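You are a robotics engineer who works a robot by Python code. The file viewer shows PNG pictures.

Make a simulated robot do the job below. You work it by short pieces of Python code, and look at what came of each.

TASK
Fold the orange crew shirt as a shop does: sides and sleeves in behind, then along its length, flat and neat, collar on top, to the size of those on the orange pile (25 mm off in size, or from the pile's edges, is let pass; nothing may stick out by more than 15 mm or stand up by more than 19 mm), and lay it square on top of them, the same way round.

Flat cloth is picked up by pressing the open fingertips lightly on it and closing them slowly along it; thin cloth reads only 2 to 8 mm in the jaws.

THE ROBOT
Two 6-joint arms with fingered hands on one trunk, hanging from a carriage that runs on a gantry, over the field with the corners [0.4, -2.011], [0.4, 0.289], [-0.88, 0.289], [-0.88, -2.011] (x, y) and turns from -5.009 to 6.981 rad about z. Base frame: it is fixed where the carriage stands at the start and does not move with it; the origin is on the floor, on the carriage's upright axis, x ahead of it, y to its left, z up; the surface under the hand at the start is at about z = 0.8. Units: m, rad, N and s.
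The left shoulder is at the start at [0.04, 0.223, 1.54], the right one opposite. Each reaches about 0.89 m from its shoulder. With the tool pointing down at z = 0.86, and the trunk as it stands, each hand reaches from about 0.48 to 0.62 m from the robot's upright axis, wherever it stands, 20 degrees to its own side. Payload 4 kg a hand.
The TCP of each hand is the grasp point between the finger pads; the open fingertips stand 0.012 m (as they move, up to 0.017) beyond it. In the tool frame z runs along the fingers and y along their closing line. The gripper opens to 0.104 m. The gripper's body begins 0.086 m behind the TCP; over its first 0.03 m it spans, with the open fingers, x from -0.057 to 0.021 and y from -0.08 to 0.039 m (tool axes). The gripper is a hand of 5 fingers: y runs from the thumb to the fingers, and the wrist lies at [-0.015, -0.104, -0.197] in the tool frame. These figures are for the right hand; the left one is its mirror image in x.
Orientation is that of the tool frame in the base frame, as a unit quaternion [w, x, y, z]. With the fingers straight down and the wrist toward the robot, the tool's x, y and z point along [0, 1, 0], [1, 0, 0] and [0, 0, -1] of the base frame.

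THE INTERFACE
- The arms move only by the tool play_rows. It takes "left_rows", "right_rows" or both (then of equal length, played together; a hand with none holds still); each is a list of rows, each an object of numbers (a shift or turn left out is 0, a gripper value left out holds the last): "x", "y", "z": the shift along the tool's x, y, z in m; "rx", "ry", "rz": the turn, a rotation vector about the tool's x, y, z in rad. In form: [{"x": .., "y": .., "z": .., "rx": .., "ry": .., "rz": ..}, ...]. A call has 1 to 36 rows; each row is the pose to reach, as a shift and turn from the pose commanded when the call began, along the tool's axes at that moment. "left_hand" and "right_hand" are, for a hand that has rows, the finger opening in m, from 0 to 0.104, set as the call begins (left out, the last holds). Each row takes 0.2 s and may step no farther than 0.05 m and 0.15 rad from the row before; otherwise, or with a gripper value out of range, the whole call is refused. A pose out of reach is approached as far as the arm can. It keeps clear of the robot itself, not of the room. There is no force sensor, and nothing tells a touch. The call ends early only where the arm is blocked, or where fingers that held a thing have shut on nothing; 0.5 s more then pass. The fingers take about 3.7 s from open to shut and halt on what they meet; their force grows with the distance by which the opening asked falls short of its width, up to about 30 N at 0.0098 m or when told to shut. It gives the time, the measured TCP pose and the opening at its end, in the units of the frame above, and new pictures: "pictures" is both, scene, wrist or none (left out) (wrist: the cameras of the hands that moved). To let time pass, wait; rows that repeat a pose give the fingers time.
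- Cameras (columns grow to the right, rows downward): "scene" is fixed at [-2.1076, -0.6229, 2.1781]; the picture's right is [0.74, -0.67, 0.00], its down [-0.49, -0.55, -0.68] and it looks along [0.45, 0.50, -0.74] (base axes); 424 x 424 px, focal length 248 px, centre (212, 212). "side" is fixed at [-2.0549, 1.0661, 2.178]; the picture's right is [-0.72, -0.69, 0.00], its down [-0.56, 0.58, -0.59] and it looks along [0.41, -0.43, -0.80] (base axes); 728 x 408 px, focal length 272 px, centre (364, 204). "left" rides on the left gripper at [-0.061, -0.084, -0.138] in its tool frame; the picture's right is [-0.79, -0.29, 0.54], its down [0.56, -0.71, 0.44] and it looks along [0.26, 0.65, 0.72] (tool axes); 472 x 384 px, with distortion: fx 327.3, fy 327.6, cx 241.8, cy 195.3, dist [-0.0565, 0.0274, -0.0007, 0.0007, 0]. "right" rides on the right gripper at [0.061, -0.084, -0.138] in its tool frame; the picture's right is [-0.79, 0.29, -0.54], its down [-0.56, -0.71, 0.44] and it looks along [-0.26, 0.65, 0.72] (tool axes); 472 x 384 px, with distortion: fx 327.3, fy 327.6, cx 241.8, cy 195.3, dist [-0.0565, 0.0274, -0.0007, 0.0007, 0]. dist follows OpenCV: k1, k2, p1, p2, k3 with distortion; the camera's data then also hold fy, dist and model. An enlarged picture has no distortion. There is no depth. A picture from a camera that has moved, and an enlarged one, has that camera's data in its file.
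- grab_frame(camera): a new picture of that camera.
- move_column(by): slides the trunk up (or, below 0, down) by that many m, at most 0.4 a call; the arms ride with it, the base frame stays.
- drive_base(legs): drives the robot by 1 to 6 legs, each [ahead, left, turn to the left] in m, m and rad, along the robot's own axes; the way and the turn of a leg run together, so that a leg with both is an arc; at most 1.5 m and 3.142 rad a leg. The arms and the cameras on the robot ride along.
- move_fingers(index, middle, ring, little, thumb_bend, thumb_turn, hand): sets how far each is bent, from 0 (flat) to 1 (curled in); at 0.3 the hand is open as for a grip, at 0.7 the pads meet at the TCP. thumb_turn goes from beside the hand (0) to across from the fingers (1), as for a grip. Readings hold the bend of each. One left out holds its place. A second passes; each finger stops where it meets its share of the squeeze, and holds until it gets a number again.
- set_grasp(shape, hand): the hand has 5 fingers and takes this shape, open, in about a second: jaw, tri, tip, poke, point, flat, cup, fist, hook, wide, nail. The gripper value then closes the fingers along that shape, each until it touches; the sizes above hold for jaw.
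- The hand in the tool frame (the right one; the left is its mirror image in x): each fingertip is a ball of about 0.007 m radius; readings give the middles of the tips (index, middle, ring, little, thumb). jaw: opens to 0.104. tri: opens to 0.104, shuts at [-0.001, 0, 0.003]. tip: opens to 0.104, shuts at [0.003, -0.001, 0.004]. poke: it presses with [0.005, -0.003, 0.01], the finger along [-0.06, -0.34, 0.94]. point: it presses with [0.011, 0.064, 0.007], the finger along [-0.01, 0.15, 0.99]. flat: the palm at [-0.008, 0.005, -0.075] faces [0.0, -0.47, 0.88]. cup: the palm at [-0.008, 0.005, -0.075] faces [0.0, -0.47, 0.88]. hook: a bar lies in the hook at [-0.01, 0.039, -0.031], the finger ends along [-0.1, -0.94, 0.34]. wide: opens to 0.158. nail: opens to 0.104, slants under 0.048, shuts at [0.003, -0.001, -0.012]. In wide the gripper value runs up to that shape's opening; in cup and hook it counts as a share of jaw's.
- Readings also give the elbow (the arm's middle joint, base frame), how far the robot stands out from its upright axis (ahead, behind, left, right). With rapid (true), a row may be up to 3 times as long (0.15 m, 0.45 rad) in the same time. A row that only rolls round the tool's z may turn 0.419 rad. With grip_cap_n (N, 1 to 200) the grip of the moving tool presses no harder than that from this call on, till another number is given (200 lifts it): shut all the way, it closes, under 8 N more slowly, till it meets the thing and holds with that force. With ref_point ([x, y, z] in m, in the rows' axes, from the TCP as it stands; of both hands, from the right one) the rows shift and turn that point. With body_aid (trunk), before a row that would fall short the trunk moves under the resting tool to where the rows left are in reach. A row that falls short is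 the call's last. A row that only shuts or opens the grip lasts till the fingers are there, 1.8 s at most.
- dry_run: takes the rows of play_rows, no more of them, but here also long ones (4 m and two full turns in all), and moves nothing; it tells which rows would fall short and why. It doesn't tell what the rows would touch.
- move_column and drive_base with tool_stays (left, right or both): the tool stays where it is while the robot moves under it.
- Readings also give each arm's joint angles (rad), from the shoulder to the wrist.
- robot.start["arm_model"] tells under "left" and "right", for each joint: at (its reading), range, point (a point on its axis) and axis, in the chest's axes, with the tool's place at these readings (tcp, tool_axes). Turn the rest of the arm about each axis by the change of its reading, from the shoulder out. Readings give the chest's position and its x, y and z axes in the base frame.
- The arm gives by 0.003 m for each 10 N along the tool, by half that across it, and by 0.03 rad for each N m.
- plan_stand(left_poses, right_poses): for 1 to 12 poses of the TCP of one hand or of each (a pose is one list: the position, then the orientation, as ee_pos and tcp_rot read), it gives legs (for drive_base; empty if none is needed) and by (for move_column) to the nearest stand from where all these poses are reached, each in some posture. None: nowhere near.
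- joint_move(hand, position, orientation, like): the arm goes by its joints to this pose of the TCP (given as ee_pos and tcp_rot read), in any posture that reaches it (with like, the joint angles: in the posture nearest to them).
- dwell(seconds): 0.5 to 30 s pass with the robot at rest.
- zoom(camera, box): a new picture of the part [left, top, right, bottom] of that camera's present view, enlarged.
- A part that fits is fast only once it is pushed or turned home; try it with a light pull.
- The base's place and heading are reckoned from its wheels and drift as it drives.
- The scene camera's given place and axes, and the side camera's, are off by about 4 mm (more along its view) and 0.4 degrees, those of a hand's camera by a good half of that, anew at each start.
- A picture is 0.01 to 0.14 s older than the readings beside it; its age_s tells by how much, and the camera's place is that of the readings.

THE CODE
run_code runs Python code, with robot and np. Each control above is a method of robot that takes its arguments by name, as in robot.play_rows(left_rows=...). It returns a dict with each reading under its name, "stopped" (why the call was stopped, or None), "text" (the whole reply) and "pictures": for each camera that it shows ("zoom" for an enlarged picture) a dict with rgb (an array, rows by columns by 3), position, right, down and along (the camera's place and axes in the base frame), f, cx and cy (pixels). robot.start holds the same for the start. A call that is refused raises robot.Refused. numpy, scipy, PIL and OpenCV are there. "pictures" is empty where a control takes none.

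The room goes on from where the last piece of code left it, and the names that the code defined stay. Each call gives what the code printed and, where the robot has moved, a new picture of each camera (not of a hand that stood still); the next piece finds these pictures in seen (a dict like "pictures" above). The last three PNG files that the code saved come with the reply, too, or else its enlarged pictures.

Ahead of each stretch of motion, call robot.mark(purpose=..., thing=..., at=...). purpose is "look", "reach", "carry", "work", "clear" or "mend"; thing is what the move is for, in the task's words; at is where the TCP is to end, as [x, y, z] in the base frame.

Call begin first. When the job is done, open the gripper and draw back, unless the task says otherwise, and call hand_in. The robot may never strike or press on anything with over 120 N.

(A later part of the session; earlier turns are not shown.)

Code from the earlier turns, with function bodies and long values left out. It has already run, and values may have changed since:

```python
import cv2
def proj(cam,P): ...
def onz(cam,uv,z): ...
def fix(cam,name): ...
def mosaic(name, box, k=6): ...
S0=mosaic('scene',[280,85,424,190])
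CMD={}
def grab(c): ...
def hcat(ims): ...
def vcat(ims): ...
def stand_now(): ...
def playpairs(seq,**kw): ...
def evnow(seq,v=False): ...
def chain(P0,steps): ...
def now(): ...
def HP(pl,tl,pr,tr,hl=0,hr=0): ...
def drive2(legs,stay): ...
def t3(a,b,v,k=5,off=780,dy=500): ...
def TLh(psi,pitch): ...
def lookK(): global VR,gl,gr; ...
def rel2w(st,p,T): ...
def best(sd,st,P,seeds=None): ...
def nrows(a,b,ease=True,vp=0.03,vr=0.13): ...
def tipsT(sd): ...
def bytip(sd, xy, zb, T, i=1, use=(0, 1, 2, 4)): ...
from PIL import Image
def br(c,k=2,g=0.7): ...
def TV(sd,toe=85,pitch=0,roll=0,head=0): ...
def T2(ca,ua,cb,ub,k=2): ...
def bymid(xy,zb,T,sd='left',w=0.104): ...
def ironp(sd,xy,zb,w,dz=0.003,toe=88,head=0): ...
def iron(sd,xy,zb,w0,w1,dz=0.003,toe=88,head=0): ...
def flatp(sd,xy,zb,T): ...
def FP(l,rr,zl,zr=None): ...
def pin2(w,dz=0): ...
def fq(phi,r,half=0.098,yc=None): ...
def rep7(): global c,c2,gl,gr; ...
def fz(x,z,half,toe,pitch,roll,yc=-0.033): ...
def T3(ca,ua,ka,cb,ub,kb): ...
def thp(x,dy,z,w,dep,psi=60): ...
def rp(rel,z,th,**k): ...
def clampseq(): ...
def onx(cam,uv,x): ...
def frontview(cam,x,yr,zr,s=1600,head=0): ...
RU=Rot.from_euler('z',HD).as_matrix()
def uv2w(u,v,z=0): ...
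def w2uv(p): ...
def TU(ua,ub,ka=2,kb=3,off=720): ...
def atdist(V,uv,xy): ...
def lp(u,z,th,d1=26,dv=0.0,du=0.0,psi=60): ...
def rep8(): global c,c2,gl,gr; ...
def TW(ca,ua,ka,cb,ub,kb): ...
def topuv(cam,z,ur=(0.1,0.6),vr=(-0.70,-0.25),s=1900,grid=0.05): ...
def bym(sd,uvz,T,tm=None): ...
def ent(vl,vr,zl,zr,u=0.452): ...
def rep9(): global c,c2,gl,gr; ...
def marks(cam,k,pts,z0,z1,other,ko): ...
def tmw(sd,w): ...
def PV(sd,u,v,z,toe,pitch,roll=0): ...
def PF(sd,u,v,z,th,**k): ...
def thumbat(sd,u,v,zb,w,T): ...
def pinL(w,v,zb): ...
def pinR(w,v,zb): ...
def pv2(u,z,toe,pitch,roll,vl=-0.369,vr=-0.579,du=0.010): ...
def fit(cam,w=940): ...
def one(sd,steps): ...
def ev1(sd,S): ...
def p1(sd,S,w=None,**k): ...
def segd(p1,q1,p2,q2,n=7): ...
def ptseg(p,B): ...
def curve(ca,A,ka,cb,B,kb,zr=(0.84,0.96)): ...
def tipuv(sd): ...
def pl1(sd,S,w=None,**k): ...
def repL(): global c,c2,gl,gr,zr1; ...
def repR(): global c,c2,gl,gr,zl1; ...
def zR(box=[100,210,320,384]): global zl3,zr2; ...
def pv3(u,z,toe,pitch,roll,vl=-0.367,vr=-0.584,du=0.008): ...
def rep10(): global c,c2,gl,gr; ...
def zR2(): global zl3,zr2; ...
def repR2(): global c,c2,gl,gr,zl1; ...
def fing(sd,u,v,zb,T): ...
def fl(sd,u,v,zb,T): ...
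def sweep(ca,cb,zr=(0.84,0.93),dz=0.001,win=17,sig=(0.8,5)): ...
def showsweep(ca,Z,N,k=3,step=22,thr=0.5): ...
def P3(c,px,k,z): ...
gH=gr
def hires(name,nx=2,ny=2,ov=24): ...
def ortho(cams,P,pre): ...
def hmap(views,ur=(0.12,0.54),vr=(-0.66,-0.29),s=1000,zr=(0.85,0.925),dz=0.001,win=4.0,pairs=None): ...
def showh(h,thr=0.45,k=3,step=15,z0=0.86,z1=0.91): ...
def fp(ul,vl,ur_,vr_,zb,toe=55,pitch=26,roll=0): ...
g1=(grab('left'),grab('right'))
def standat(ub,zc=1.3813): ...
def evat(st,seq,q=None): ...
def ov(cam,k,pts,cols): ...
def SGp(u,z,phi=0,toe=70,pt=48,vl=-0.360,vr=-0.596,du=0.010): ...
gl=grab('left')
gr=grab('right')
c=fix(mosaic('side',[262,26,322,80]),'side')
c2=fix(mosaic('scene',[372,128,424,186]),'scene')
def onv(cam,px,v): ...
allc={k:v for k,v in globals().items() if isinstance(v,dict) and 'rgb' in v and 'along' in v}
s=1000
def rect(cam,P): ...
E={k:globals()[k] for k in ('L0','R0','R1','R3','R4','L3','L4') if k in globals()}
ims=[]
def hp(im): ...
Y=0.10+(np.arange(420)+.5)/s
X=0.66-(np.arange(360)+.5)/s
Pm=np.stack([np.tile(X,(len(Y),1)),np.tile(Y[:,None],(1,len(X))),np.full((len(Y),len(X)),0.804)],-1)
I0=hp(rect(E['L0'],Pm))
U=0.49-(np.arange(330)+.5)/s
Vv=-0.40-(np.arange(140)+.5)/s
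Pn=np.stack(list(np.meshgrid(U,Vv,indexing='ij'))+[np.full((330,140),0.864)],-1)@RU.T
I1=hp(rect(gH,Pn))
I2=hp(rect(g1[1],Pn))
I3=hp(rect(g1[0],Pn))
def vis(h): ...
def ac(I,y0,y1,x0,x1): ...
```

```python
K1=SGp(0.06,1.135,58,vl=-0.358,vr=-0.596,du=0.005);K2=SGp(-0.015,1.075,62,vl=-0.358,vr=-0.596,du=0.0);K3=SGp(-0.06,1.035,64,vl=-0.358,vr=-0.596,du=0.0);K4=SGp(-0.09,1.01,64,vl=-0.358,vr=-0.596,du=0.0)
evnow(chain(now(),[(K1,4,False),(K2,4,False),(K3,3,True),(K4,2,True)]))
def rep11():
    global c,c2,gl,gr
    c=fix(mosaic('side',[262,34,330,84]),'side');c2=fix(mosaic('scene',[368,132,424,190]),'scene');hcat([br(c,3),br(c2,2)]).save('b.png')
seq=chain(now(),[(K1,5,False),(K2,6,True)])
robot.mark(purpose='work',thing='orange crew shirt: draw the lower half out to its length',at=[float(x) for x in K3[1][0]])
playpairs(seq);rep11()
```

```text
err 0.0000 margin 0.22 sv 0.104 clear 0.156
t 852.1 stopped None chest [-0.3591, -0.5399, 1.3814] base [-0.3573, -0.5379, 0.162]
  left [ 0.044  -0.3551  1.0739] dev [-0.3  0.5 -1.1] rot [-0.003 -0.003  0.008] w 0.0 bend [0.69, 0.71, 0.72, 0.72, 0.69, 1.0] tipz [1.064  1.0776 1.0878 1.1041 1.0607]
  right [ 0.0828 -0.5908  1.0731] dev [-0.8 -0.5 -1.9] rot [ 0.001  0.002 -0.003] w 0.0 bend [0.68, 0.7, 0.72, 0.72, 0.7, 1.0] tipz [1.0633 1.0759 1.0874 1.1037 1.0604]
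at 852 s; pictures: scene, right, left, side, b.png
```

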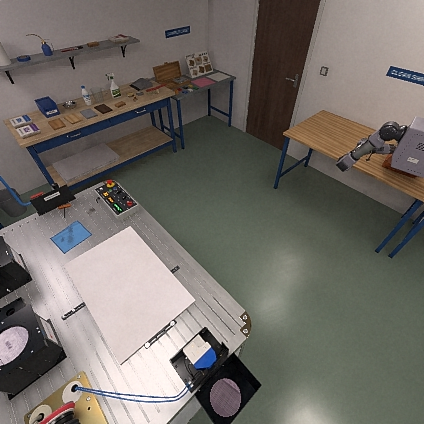

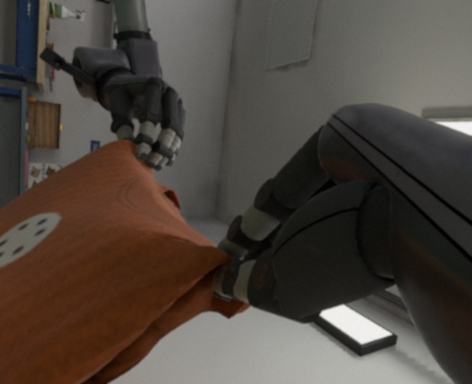

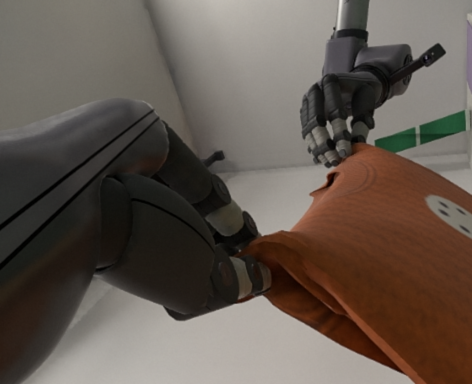

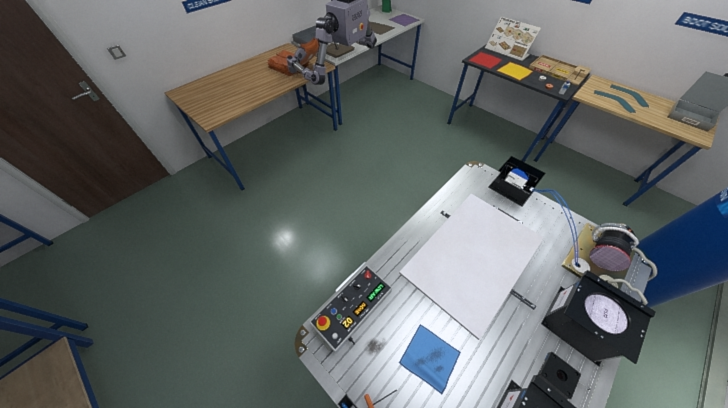

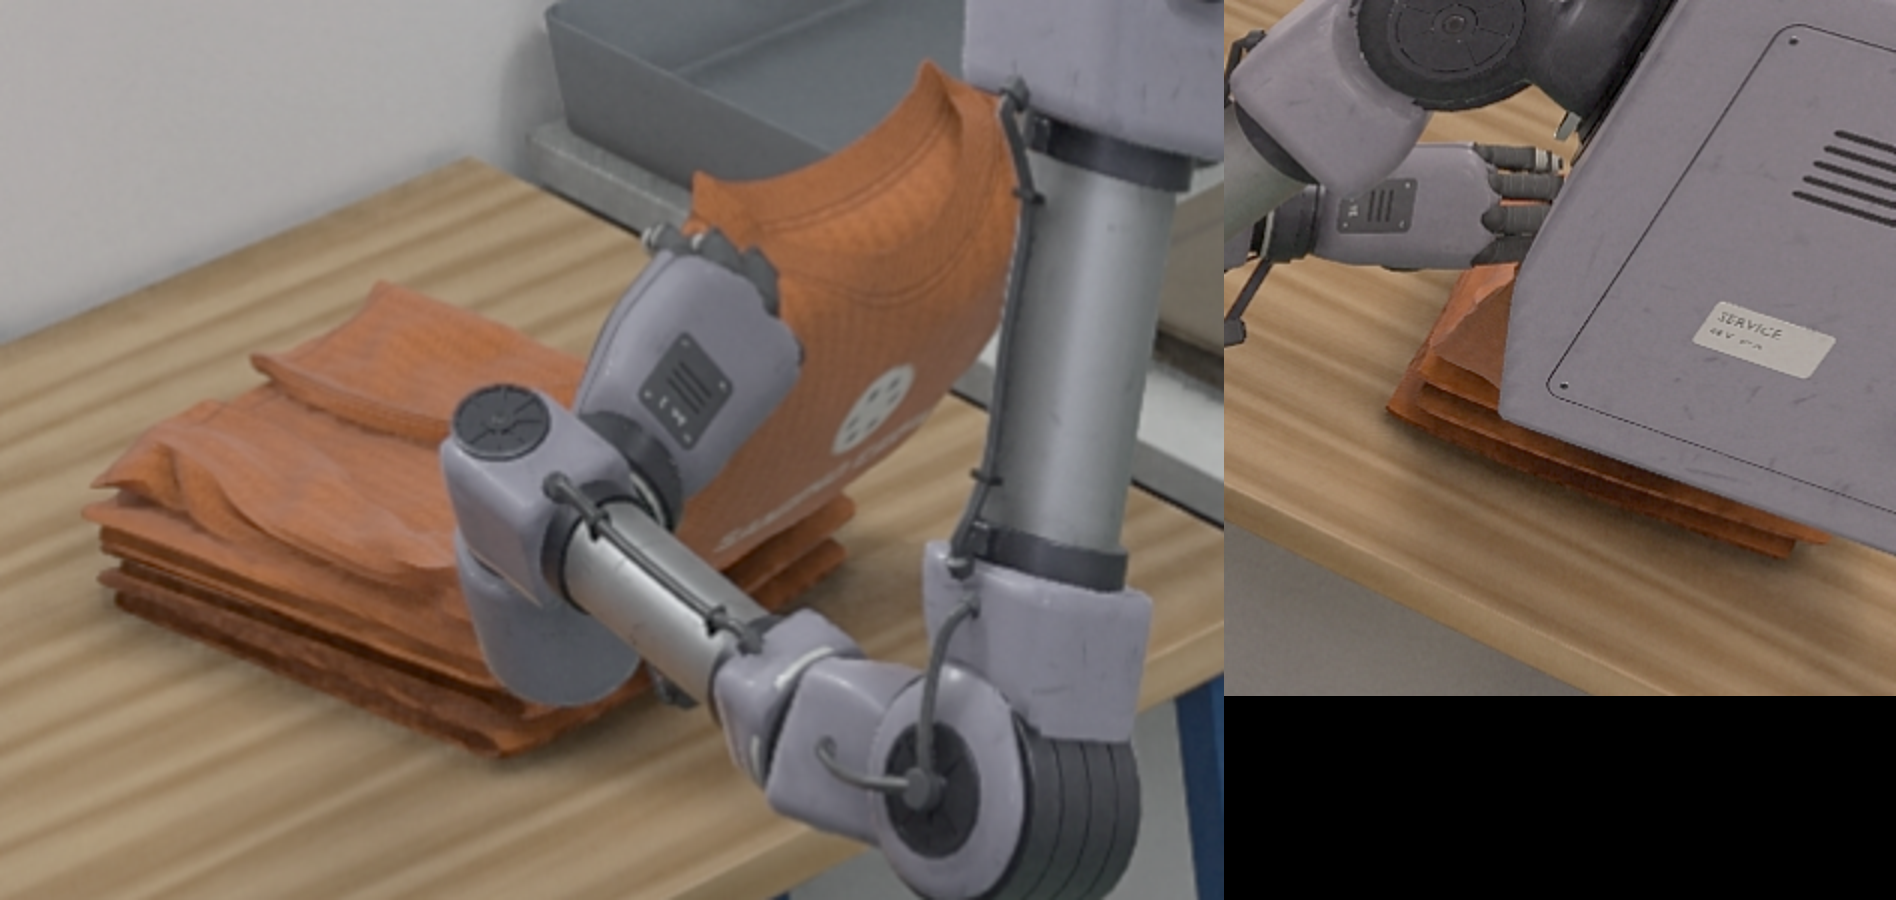

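```python
cA=c
K3=SGp(-0.072,1.032,66,vl=-0.358,vr=-0.596,du=0.0)
seq=chain(now(),[(K3,6,True)]);evnow(seq)
playpairs(seq);rep11()
def crop(c_):return br(c_,5).crop((100,420,900,1000))
hcat([crop(cA),crop(c)]).save('a.png')
```

```text
err 0.0001 margin 0.25 sv 0.114 clear 0.156
t 854.0 stopped None chest [-0.3591, -0.54, 1.3814] base [-0.3573, -0.5379, 0.162]
  left [-0.0124 -0.3651  1.0306] dev [-0.5 -0.1 -1.4] rot [-0.005  0.001  0.005] w 0.0 bend [0.69, 0.71, 0.72, 0.72, 0.69, 1.0] tipz [1.0207 1.0346 1.0452 1.0614 1.0179]
  right [ 0.0271 -0.5999  1.03  ] dev [-0.3 -0.2 -2. ] rot [ 0.002 -0.002 -0.003] w 0.0 bend [0.68, 0.7, 0.72, 0.72, 0.7, 1.0] tipz [1.02   1.0332 1.0451 1.0613 1.018 ]
at 854 s; pictures: scene, right, left, side, b.png, a.png
```

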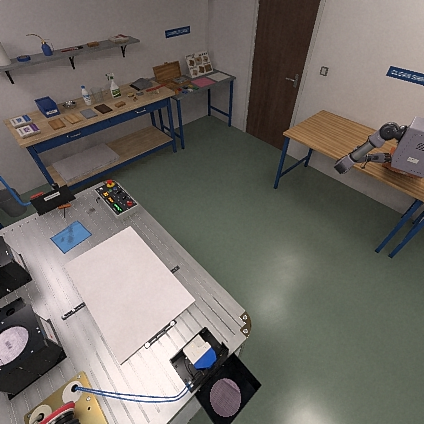

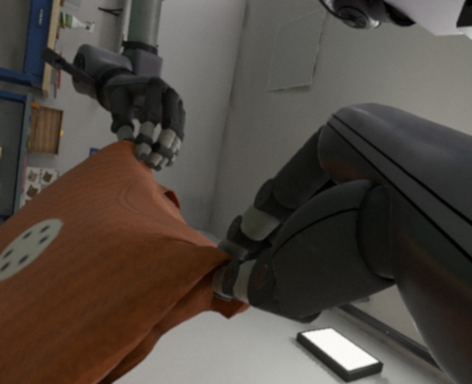

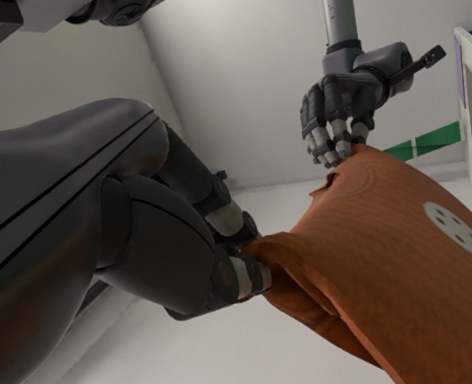

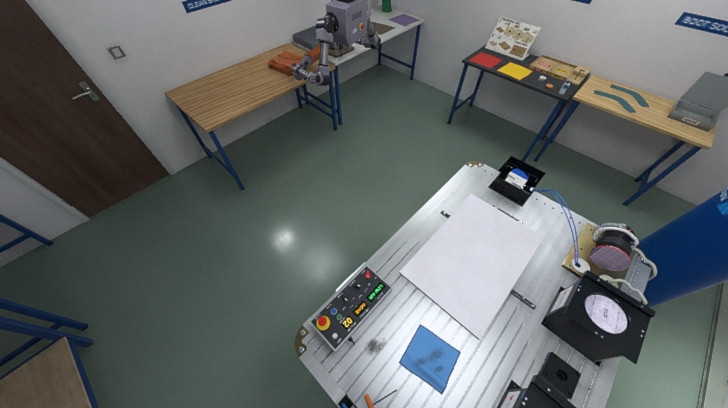

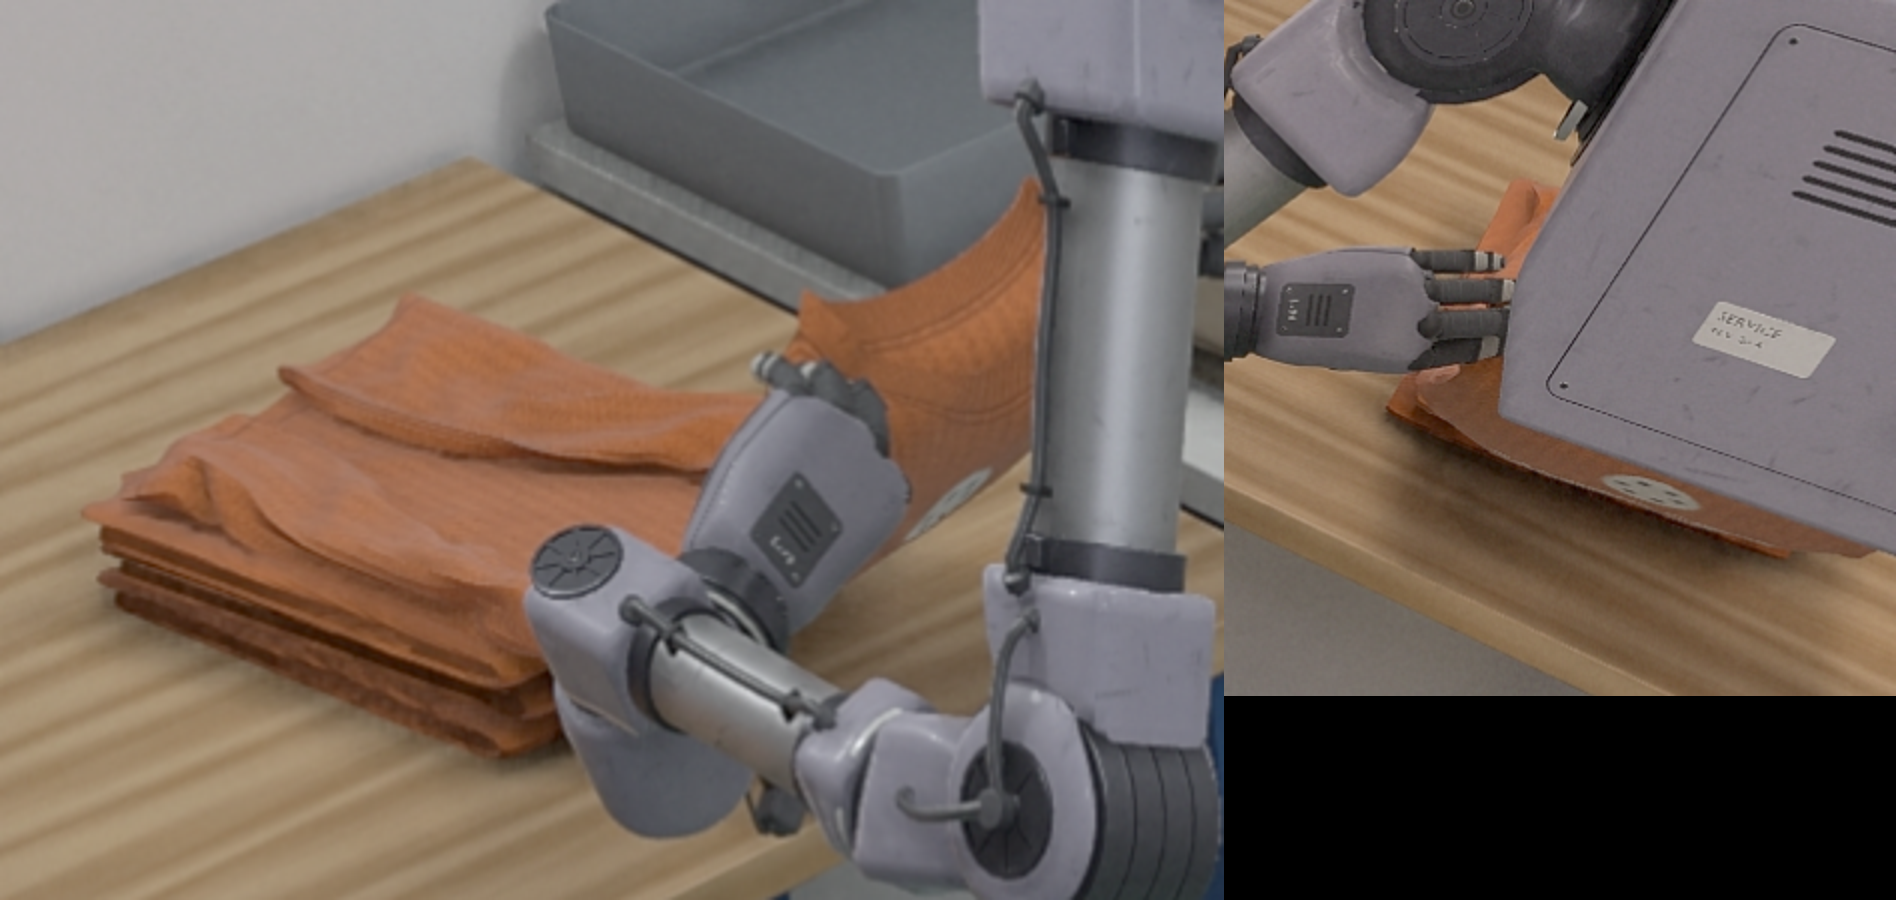

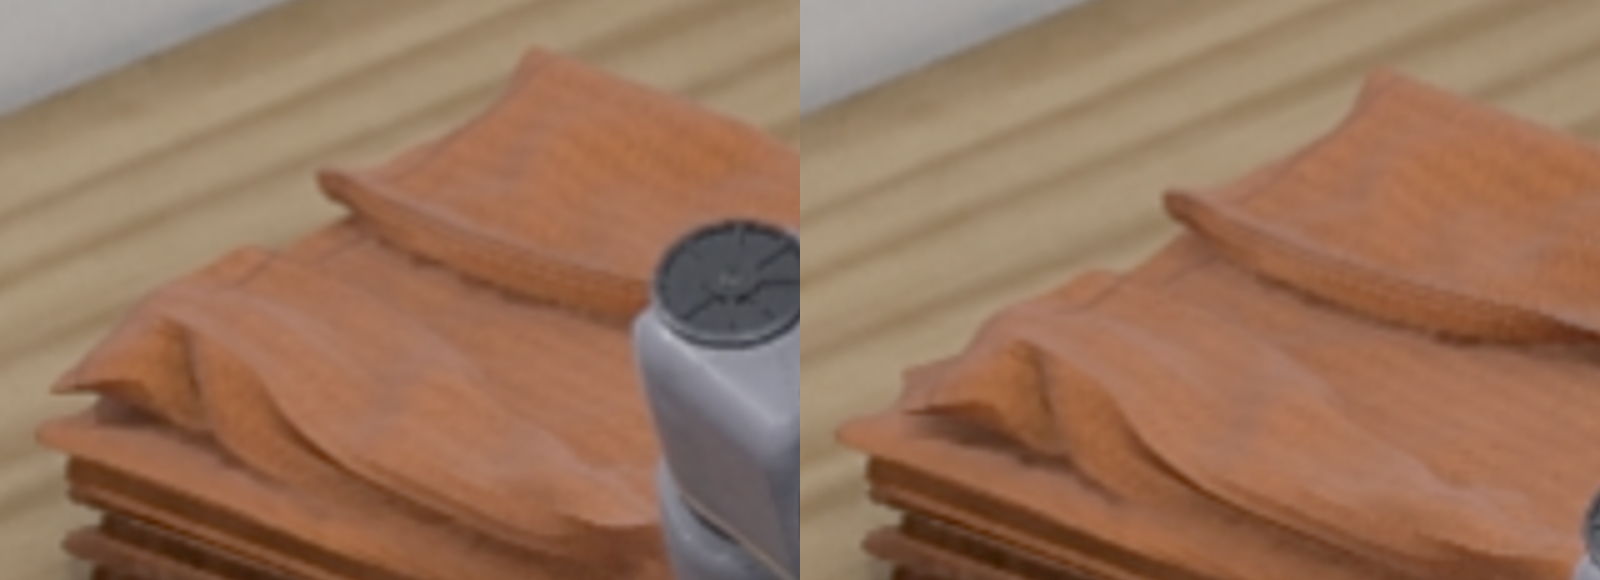

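```python
K2=SGp(0.0,1.085,62,vl=-0.358,vr=-0.596,du=0.0);K1=SGp(0.075,1.135,56,vl=-0.358,vr=-0.596,du=0.0);A4=SGp(0.165,1.158,50,vl=-0.358,vr=-0.596,du=0.0)
seq=chain(now(),[(K2,5,False),(K1,4,False),(A4,5,True)]);evnow(seq)
robot.mark(purpose='work',thing='orange crew shirt: fold along its length, collar on top',at=[float(x) for x in uv2w(0.47,-0.595,0.895)])
playpairs(seq)
c=fix(mosaic('side',[262,26,322,80]),'side');c2=fix(mosaic('scene',[372,128,424,186]),'scene');hcat([br(c,3),br(c2,2)]).save('b.png')
```

```text
err 0.0000 margin 0.30 sv 0.101 clear 0.156
t 858.1 stopped None chest [-0.3592, -0.54, 1.3814] base [-0.3573, -0.5379, 0.162]
  left [ 0.2209 -0.3253  1.1574] dev [-0.9  0.6 -0.6] rot [-0.003 -0.002  0.   ] w 0.0 bend [0.69, 0.71, 0.72, 0.72, 0.69, 1.0] tipz [1.1477 1.1597 1.1685 1.1847 1.1429]
  right [ 0.2614 -0.5617  1.157 ] dev [ 0.3 -1.1 -1. ] rot [ 0.001 -0.001  0.002] w 0.0 bend [0.68, 0.7, 0.72, 0.72, 0.7, 1.0] tipz [1.1478 1.1584 1.1684 1.1848 1.1426]
at 860 s; pictures: scene, right, left, side, b.png
```

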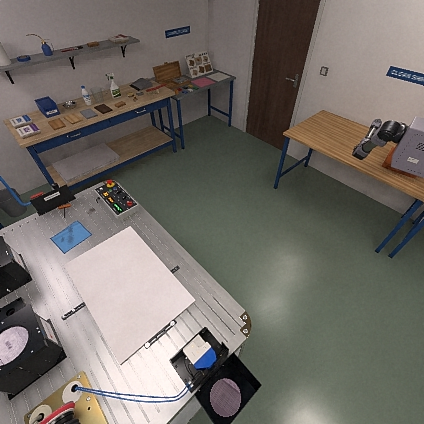

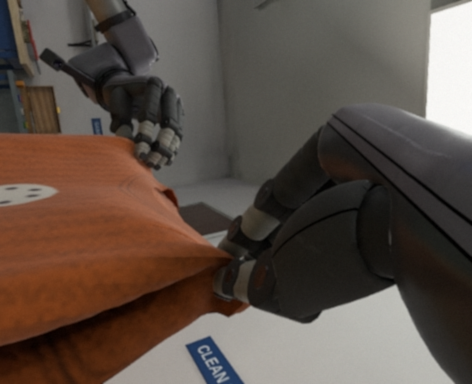

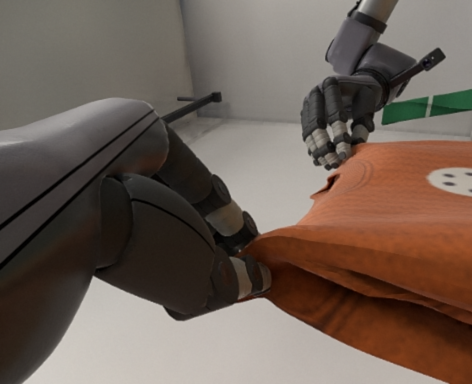

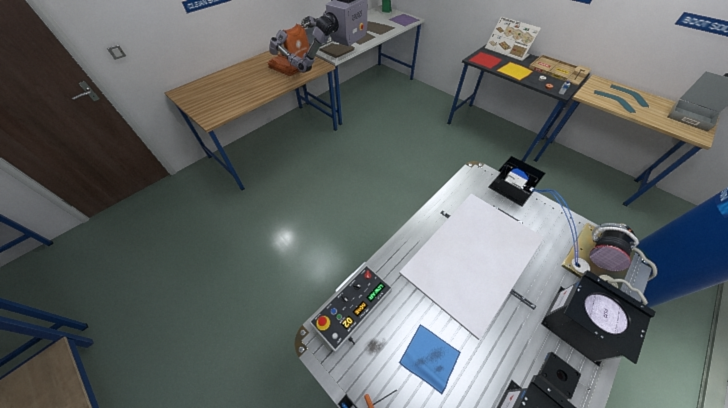

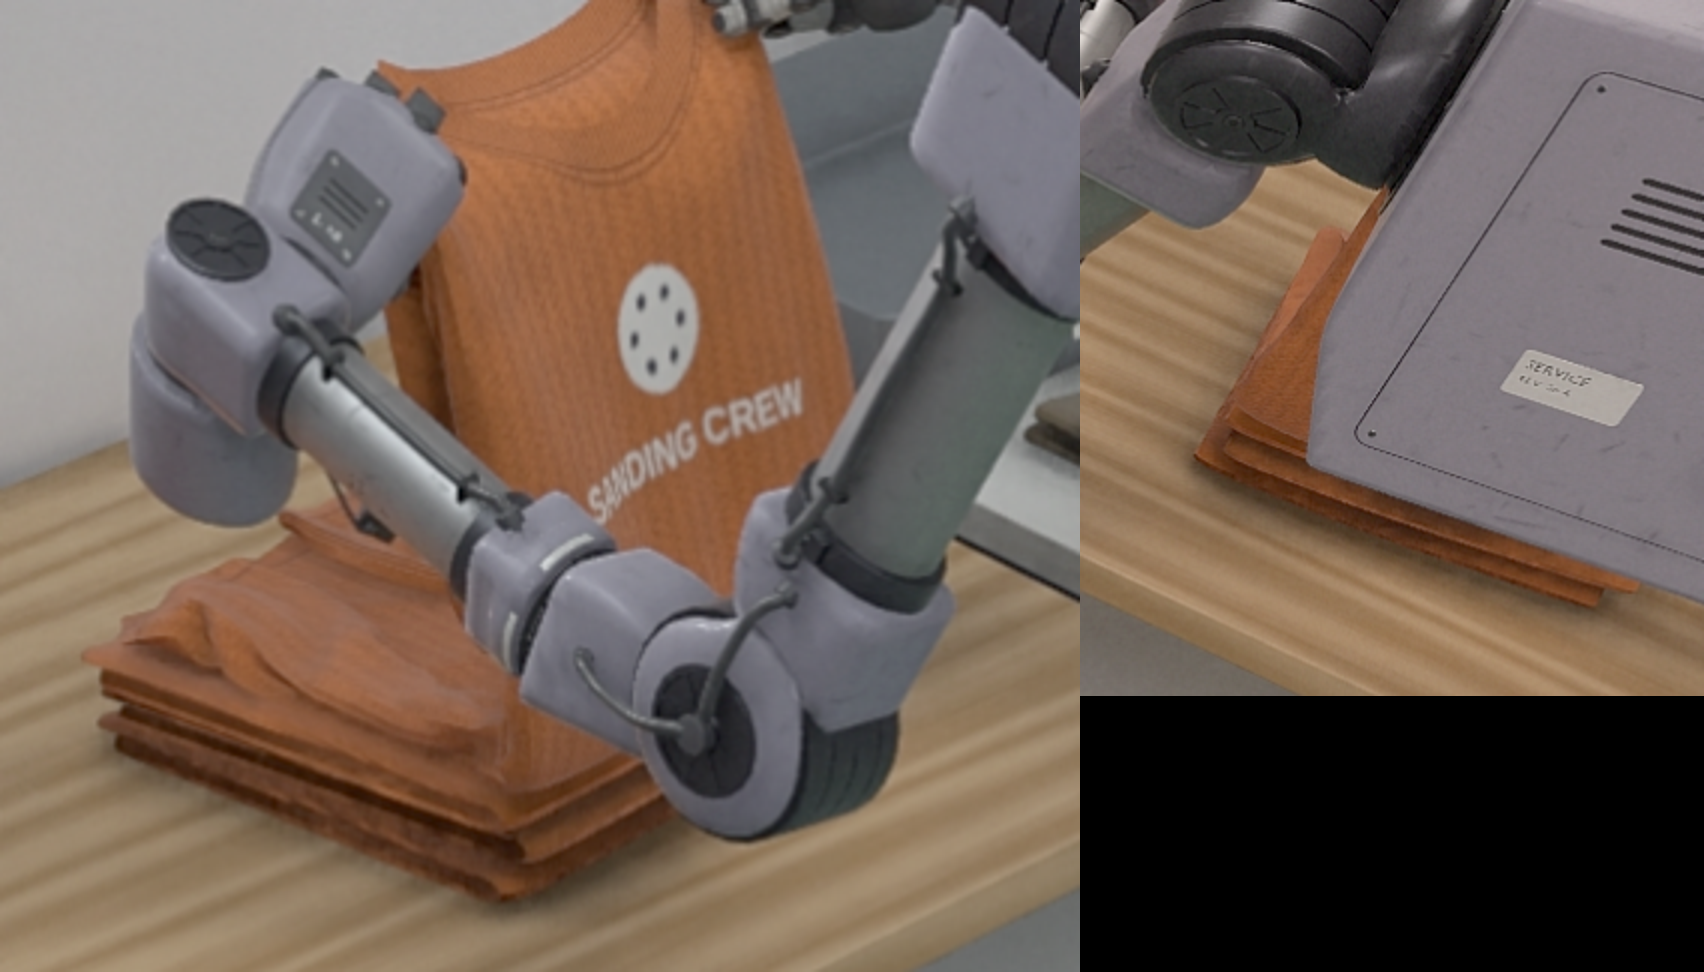

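```python
for nm,px in [('bend bottom',(510,792)),('bend up',(507,720)),('edge up',(480,640)),('edge up2',(445,400)),('hem corner',(125,640))]:print(nm,onv(c,np.array(px)/3,-0.342))
K3=SGp(-0.065,1.04,66,vl=-0.358,vr=-0.596,du=0.0);K4=SGp(-0.102,1.022,68,vl=-0.358,vr=-0.596,du=0.0)
seq=chain(now(),[(K1,4,False),(K2,3,False),(K3,3,False),(K4,6,True)]);evnow(seq)
robot.mark(purpose='work',thing='orange crew shirt: draw the lower half back to the pile\'s length',at=[float(x) for x in K4[1][0]])
playpairs(seq);rep11()
hcat([crop(cA),crop(c)]).save('a.png')
```

```text
bend bottom [ 0.167 -0.342  0.868]
bend up [ 0.157 -0.342  0.908]
edge up [ 0.165 -0.342  0.947]
edge up2 [ 0.152 -0.342  1.067]
hem corner [ 0.451 -0.342  0.871]
err 0.0001 margin 0.14 sv 0.104 clear 0.156
t 863.5 stopped None chest [-0.3592, -0.5399, 1.3813] base [-0.3573, -0.5379, 0.162]
  left [-0.042  -0.3703  1.0205] dev [-0.5 -0.4 -1.5] rot [-0.001 -0.005  0.004] w 0.0 bend [0.69, 0.7, 0.72, 0.72, 0.69, 1.0] tipz [1.0105 1.0246 1.0355 1.0516 1.0081]
  right [-0.0026 -0.6049  1.0207] dev [-0.4 -0.2 -1.3] rot [ 0.001  0.    -0.001] w 0.0 bend [0.68, 0.7, 0.72, 0.72, 0.7, 1.0] tipz [1.0107 1.0241 1.0361 1.0522 1.009 ]
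at 864 s; pictures: scene, right, left, side, b.png, a.png
```

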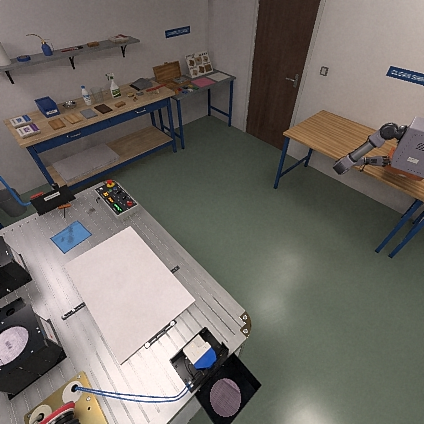

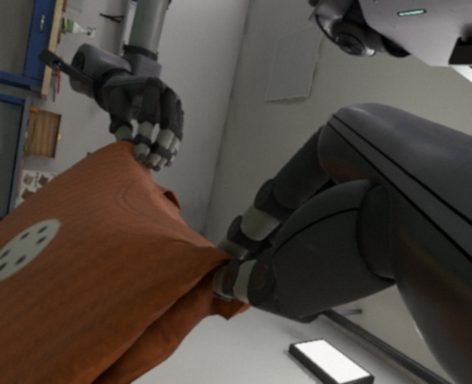

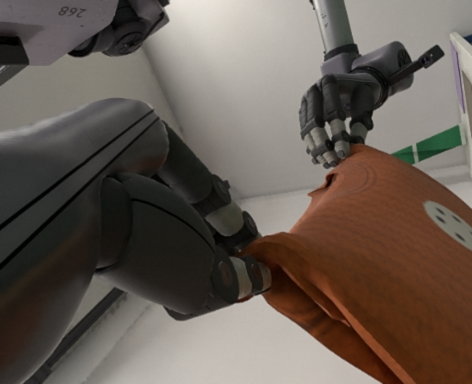

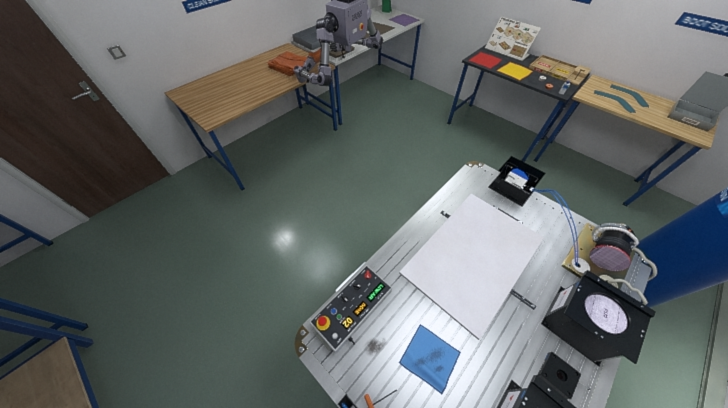

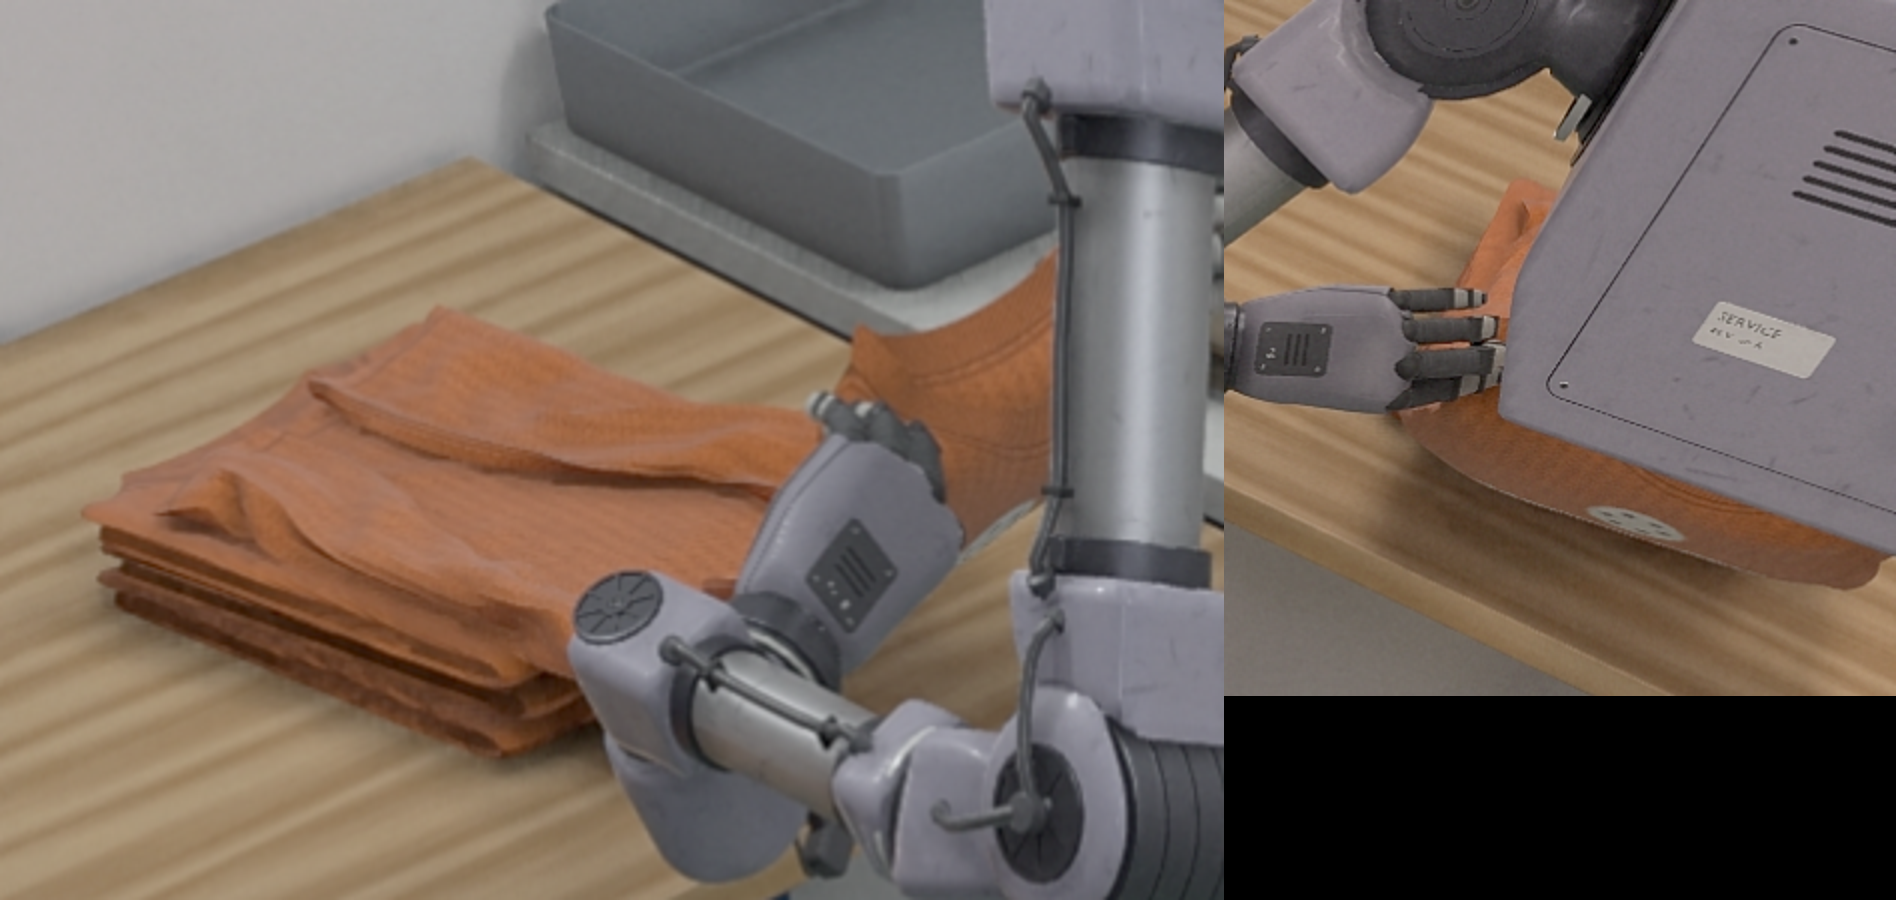

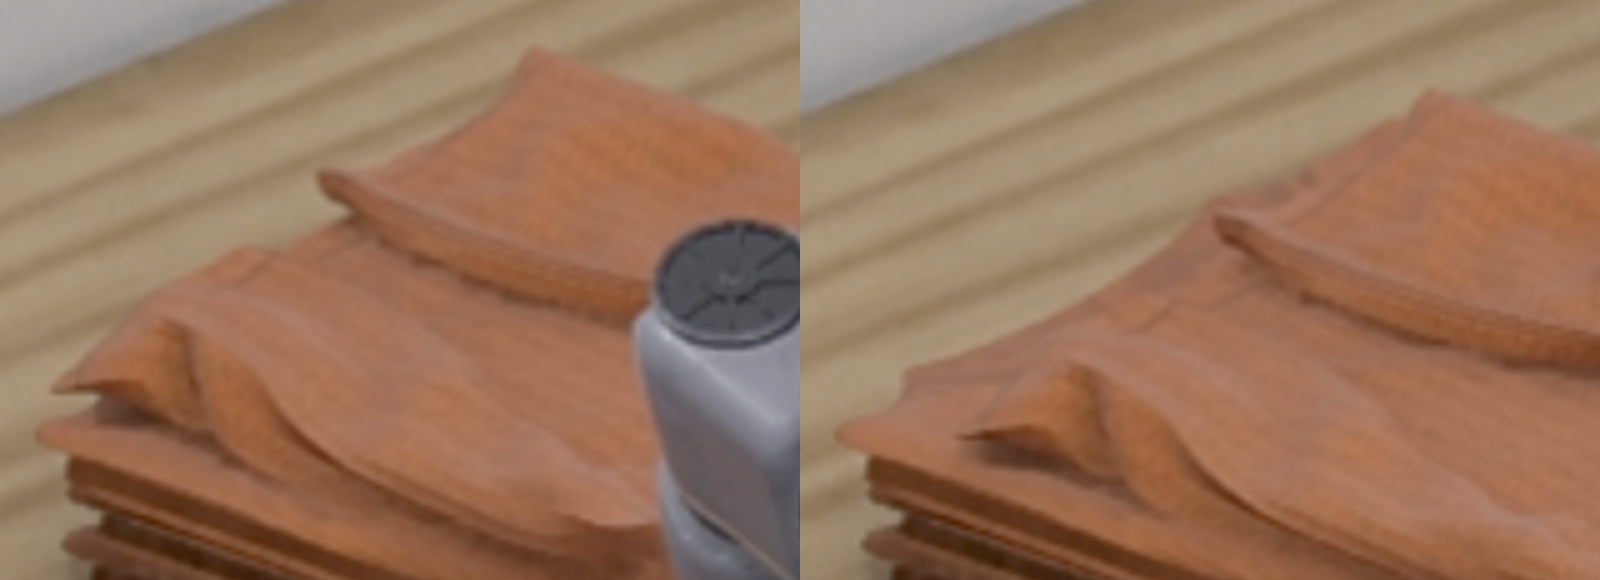

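```python
for nm,px0,px1 in [('left corner',(52,388),(960-800,437)),('right tip',(320,178),(1215-800,217)),('right corner',(535,48),(1430-800,90))]:
    print(nm,[w2uv(onz(c,(np.array(p)+[100,420])/5,0.872)).round(3) for p in (px0,px1)])
K2=SGp(-0.02,1.09,62,vl=-0.358,vr=-0.596,du=0.0);K1=SGp(0.065,1.15,56,vl=-0.358,vr=-0.596,du=0.0);A4=SGp(0.16,1.18,50,vl=-0.358,vr=-0.596,du=0.0)
seq=chain(now(),[(K2,5,False),(K1,4,False),(A4,5,True)]);evnow(seq)
robot.mark(purpose='work',thing='orange crew shirt: fold along its length, collar on top',at=[float(x) for x in uv2w(0.47,-0.595,0.895)])
playpairs(seq)
c=fix(mosaic('side',[262,26,322,80]),'side');c2=fix(mosaic('scene',[372,128,424,186]),'scene');hcat([br(c,3),br(c2,2)]).save('b.png')
q=evat(standat(-0.35),[A4]);q=evat(standat(-0.26),[A4],q)
```

```text
left corner [array([ 0.474, -0.339,  0.872]), array([ 0.42 , -0.335,  0.872])]
right tip [array([ 0.505, -0.493,  0.872]), array([ 0.459, -0.491,  0.872])]
right corner [array([ 0.512, -0.603,  0.872]), array([ 0.463, -0.599,  0.872])]
err 0.0000 margin 0.21 sv 0.103 clear 0.156
t 867.2 stopped None chest [-0.3594, -0.5399, 1.3813] base [-0.3573, -0.5379, 0.162]
  left [ 0.2159 -0.326   1.1793] dev [-1.   0.7 -0.7] rot [-0.004 -0.001  0.002] w 0.0 bend [0.69, 0.7, 0.72, 0.72, 0.69, 1.0] tipz [1.1696 1.1816 1.1904 1.2066 1.1648]
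  right [ 0.2564 -0.5625  1.1787] dev [ 0.2 -1.1 -1.3] rot [ 0.003 -0.001  0.002] w 0.0 bend [0.68, 0.7, 0.72, 0.72, 0.7, 1.0] tipz [1.1695 1.1801 1.1901 1.2065 1.1643]
err 0.0000 margin 0.51 sv 0.097 clear 0.156
err 0.0000 margin 0.24 sv 0.063 clear 0.156
at 869 s; pictures: scene, right, left, side, b.png
```

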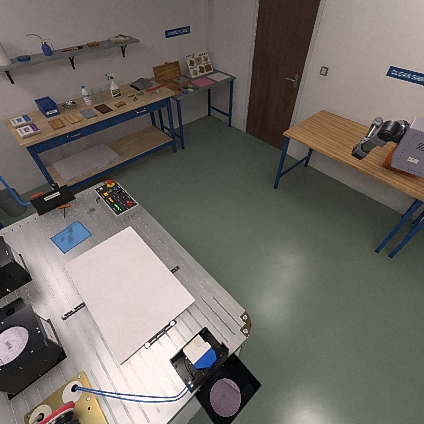

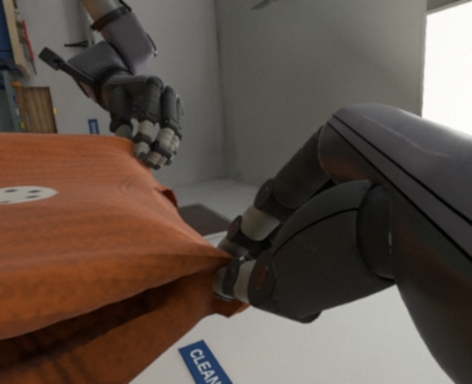

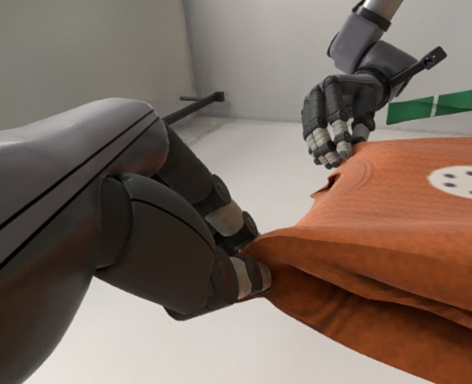

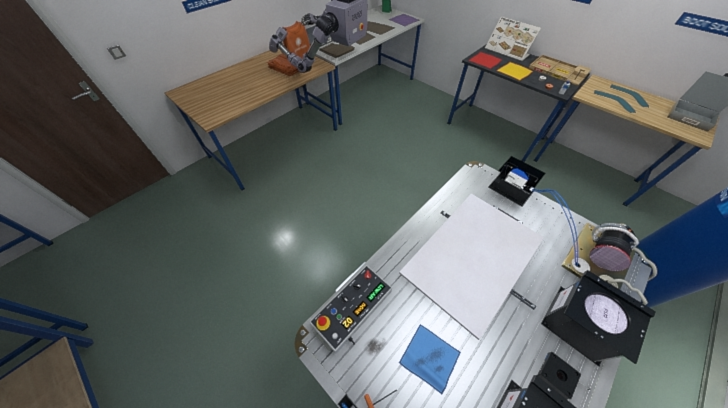

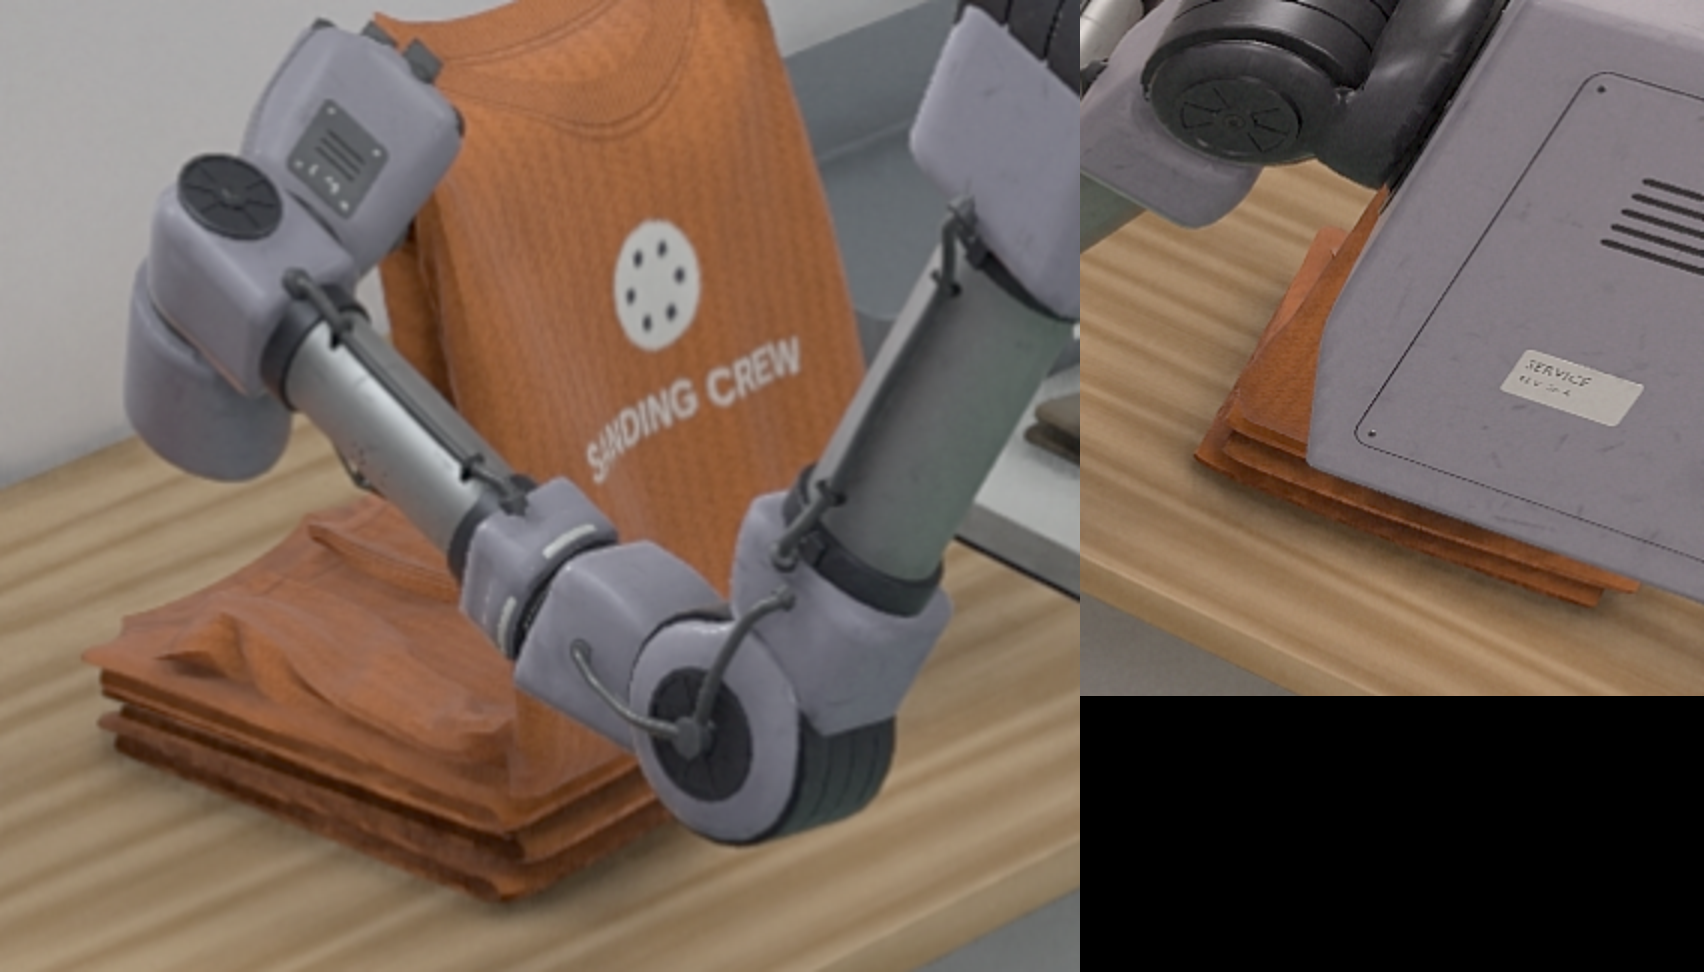

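```python
cm0=now()
drive2([[0.18,0,0]],'both');print(w2uv(CMD['left'][0]),w2uv(CMD['right'][0]),w2uv(np.array([*stand_now()[:2],0])))
B1=SGp(0.315,1.055,36,vl=-0.357,vr=-0.595,du=0.0)
seq=chain(now(),[(B1,11,True)]);evnow(seq)
playpairs(seq)
gl=grab('left');gr=grab('right');hcat([br(gl),br(gr)]).save('a.png')
c=fix(mosaic('side',[258,30,318,80]),'side');c2=fix(mosaic('scene',[372,128,424,186]),'scene');hcat([br(c,3),br(c2,2)]).save('b.png')
```

```text
t 874.3 stopped None chest [-0.1803, -0.5101, 1.3813] base [-0.1801, -0.5089, 0.168]
  left [ 0.2176 -0.3251  1.1795] dev [ 0.7  1.6 -0.5] rot [-0.005 -0.003  0.007] w 0.0 bend [0.69, 0.7, 0.72, 0.72, 0.69, 1.0] tipz [1.1698 1.1819 1.1906 1.2068 1.165 ]
  right [ 0.2578 -0.5618  1.179 ] dev [ 1.6 -0.4 -1. ] rot [ 0.004 -0.001  0.003] w 0.0 bend [0.68, 0.7, 0.72, 0.72, 0.7, 1.0] tipz [1.1698 1.1804 1.1904 1.2068 1.1646]
[ 0.161  -0.3566  1.1795] [ 0.1615 -0.5966  1.179 ] [-0.262  -0.4733  0.    ]
err 0.0000 margin 0.28 sv 0.070 clear 0.156
t 877.9 stopped None chest [-0.1807, -0.5102, 1.3813] base [-0.1802, -0.5089, 0.168]
  left [ 0.3693 -0.3008  1.0542] dev [-0.3 -0.7 -0.8] rot [ 0.002 -0.    -0.004] w 0.0 bend [0.69, 0.7, 0.72, 0.72, 0.69, 1.0] tipz [1.0448 1.0545 1.0611 1.0763 1.0386]
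  right [ 0.4085 -0.5349  1.0547] dev [-0.4 -0.1 -0.3] rot [-0.001 -0.001  0.004] w 0.0 bend [0.68, 0.7, 0.72, 0.72, 0.7, 1.0] tipz [1.0462 1.054  1.0618 1.0774 1.0387]
at 878 s; pictures: scene, right, left, side, a.png, b.png
```

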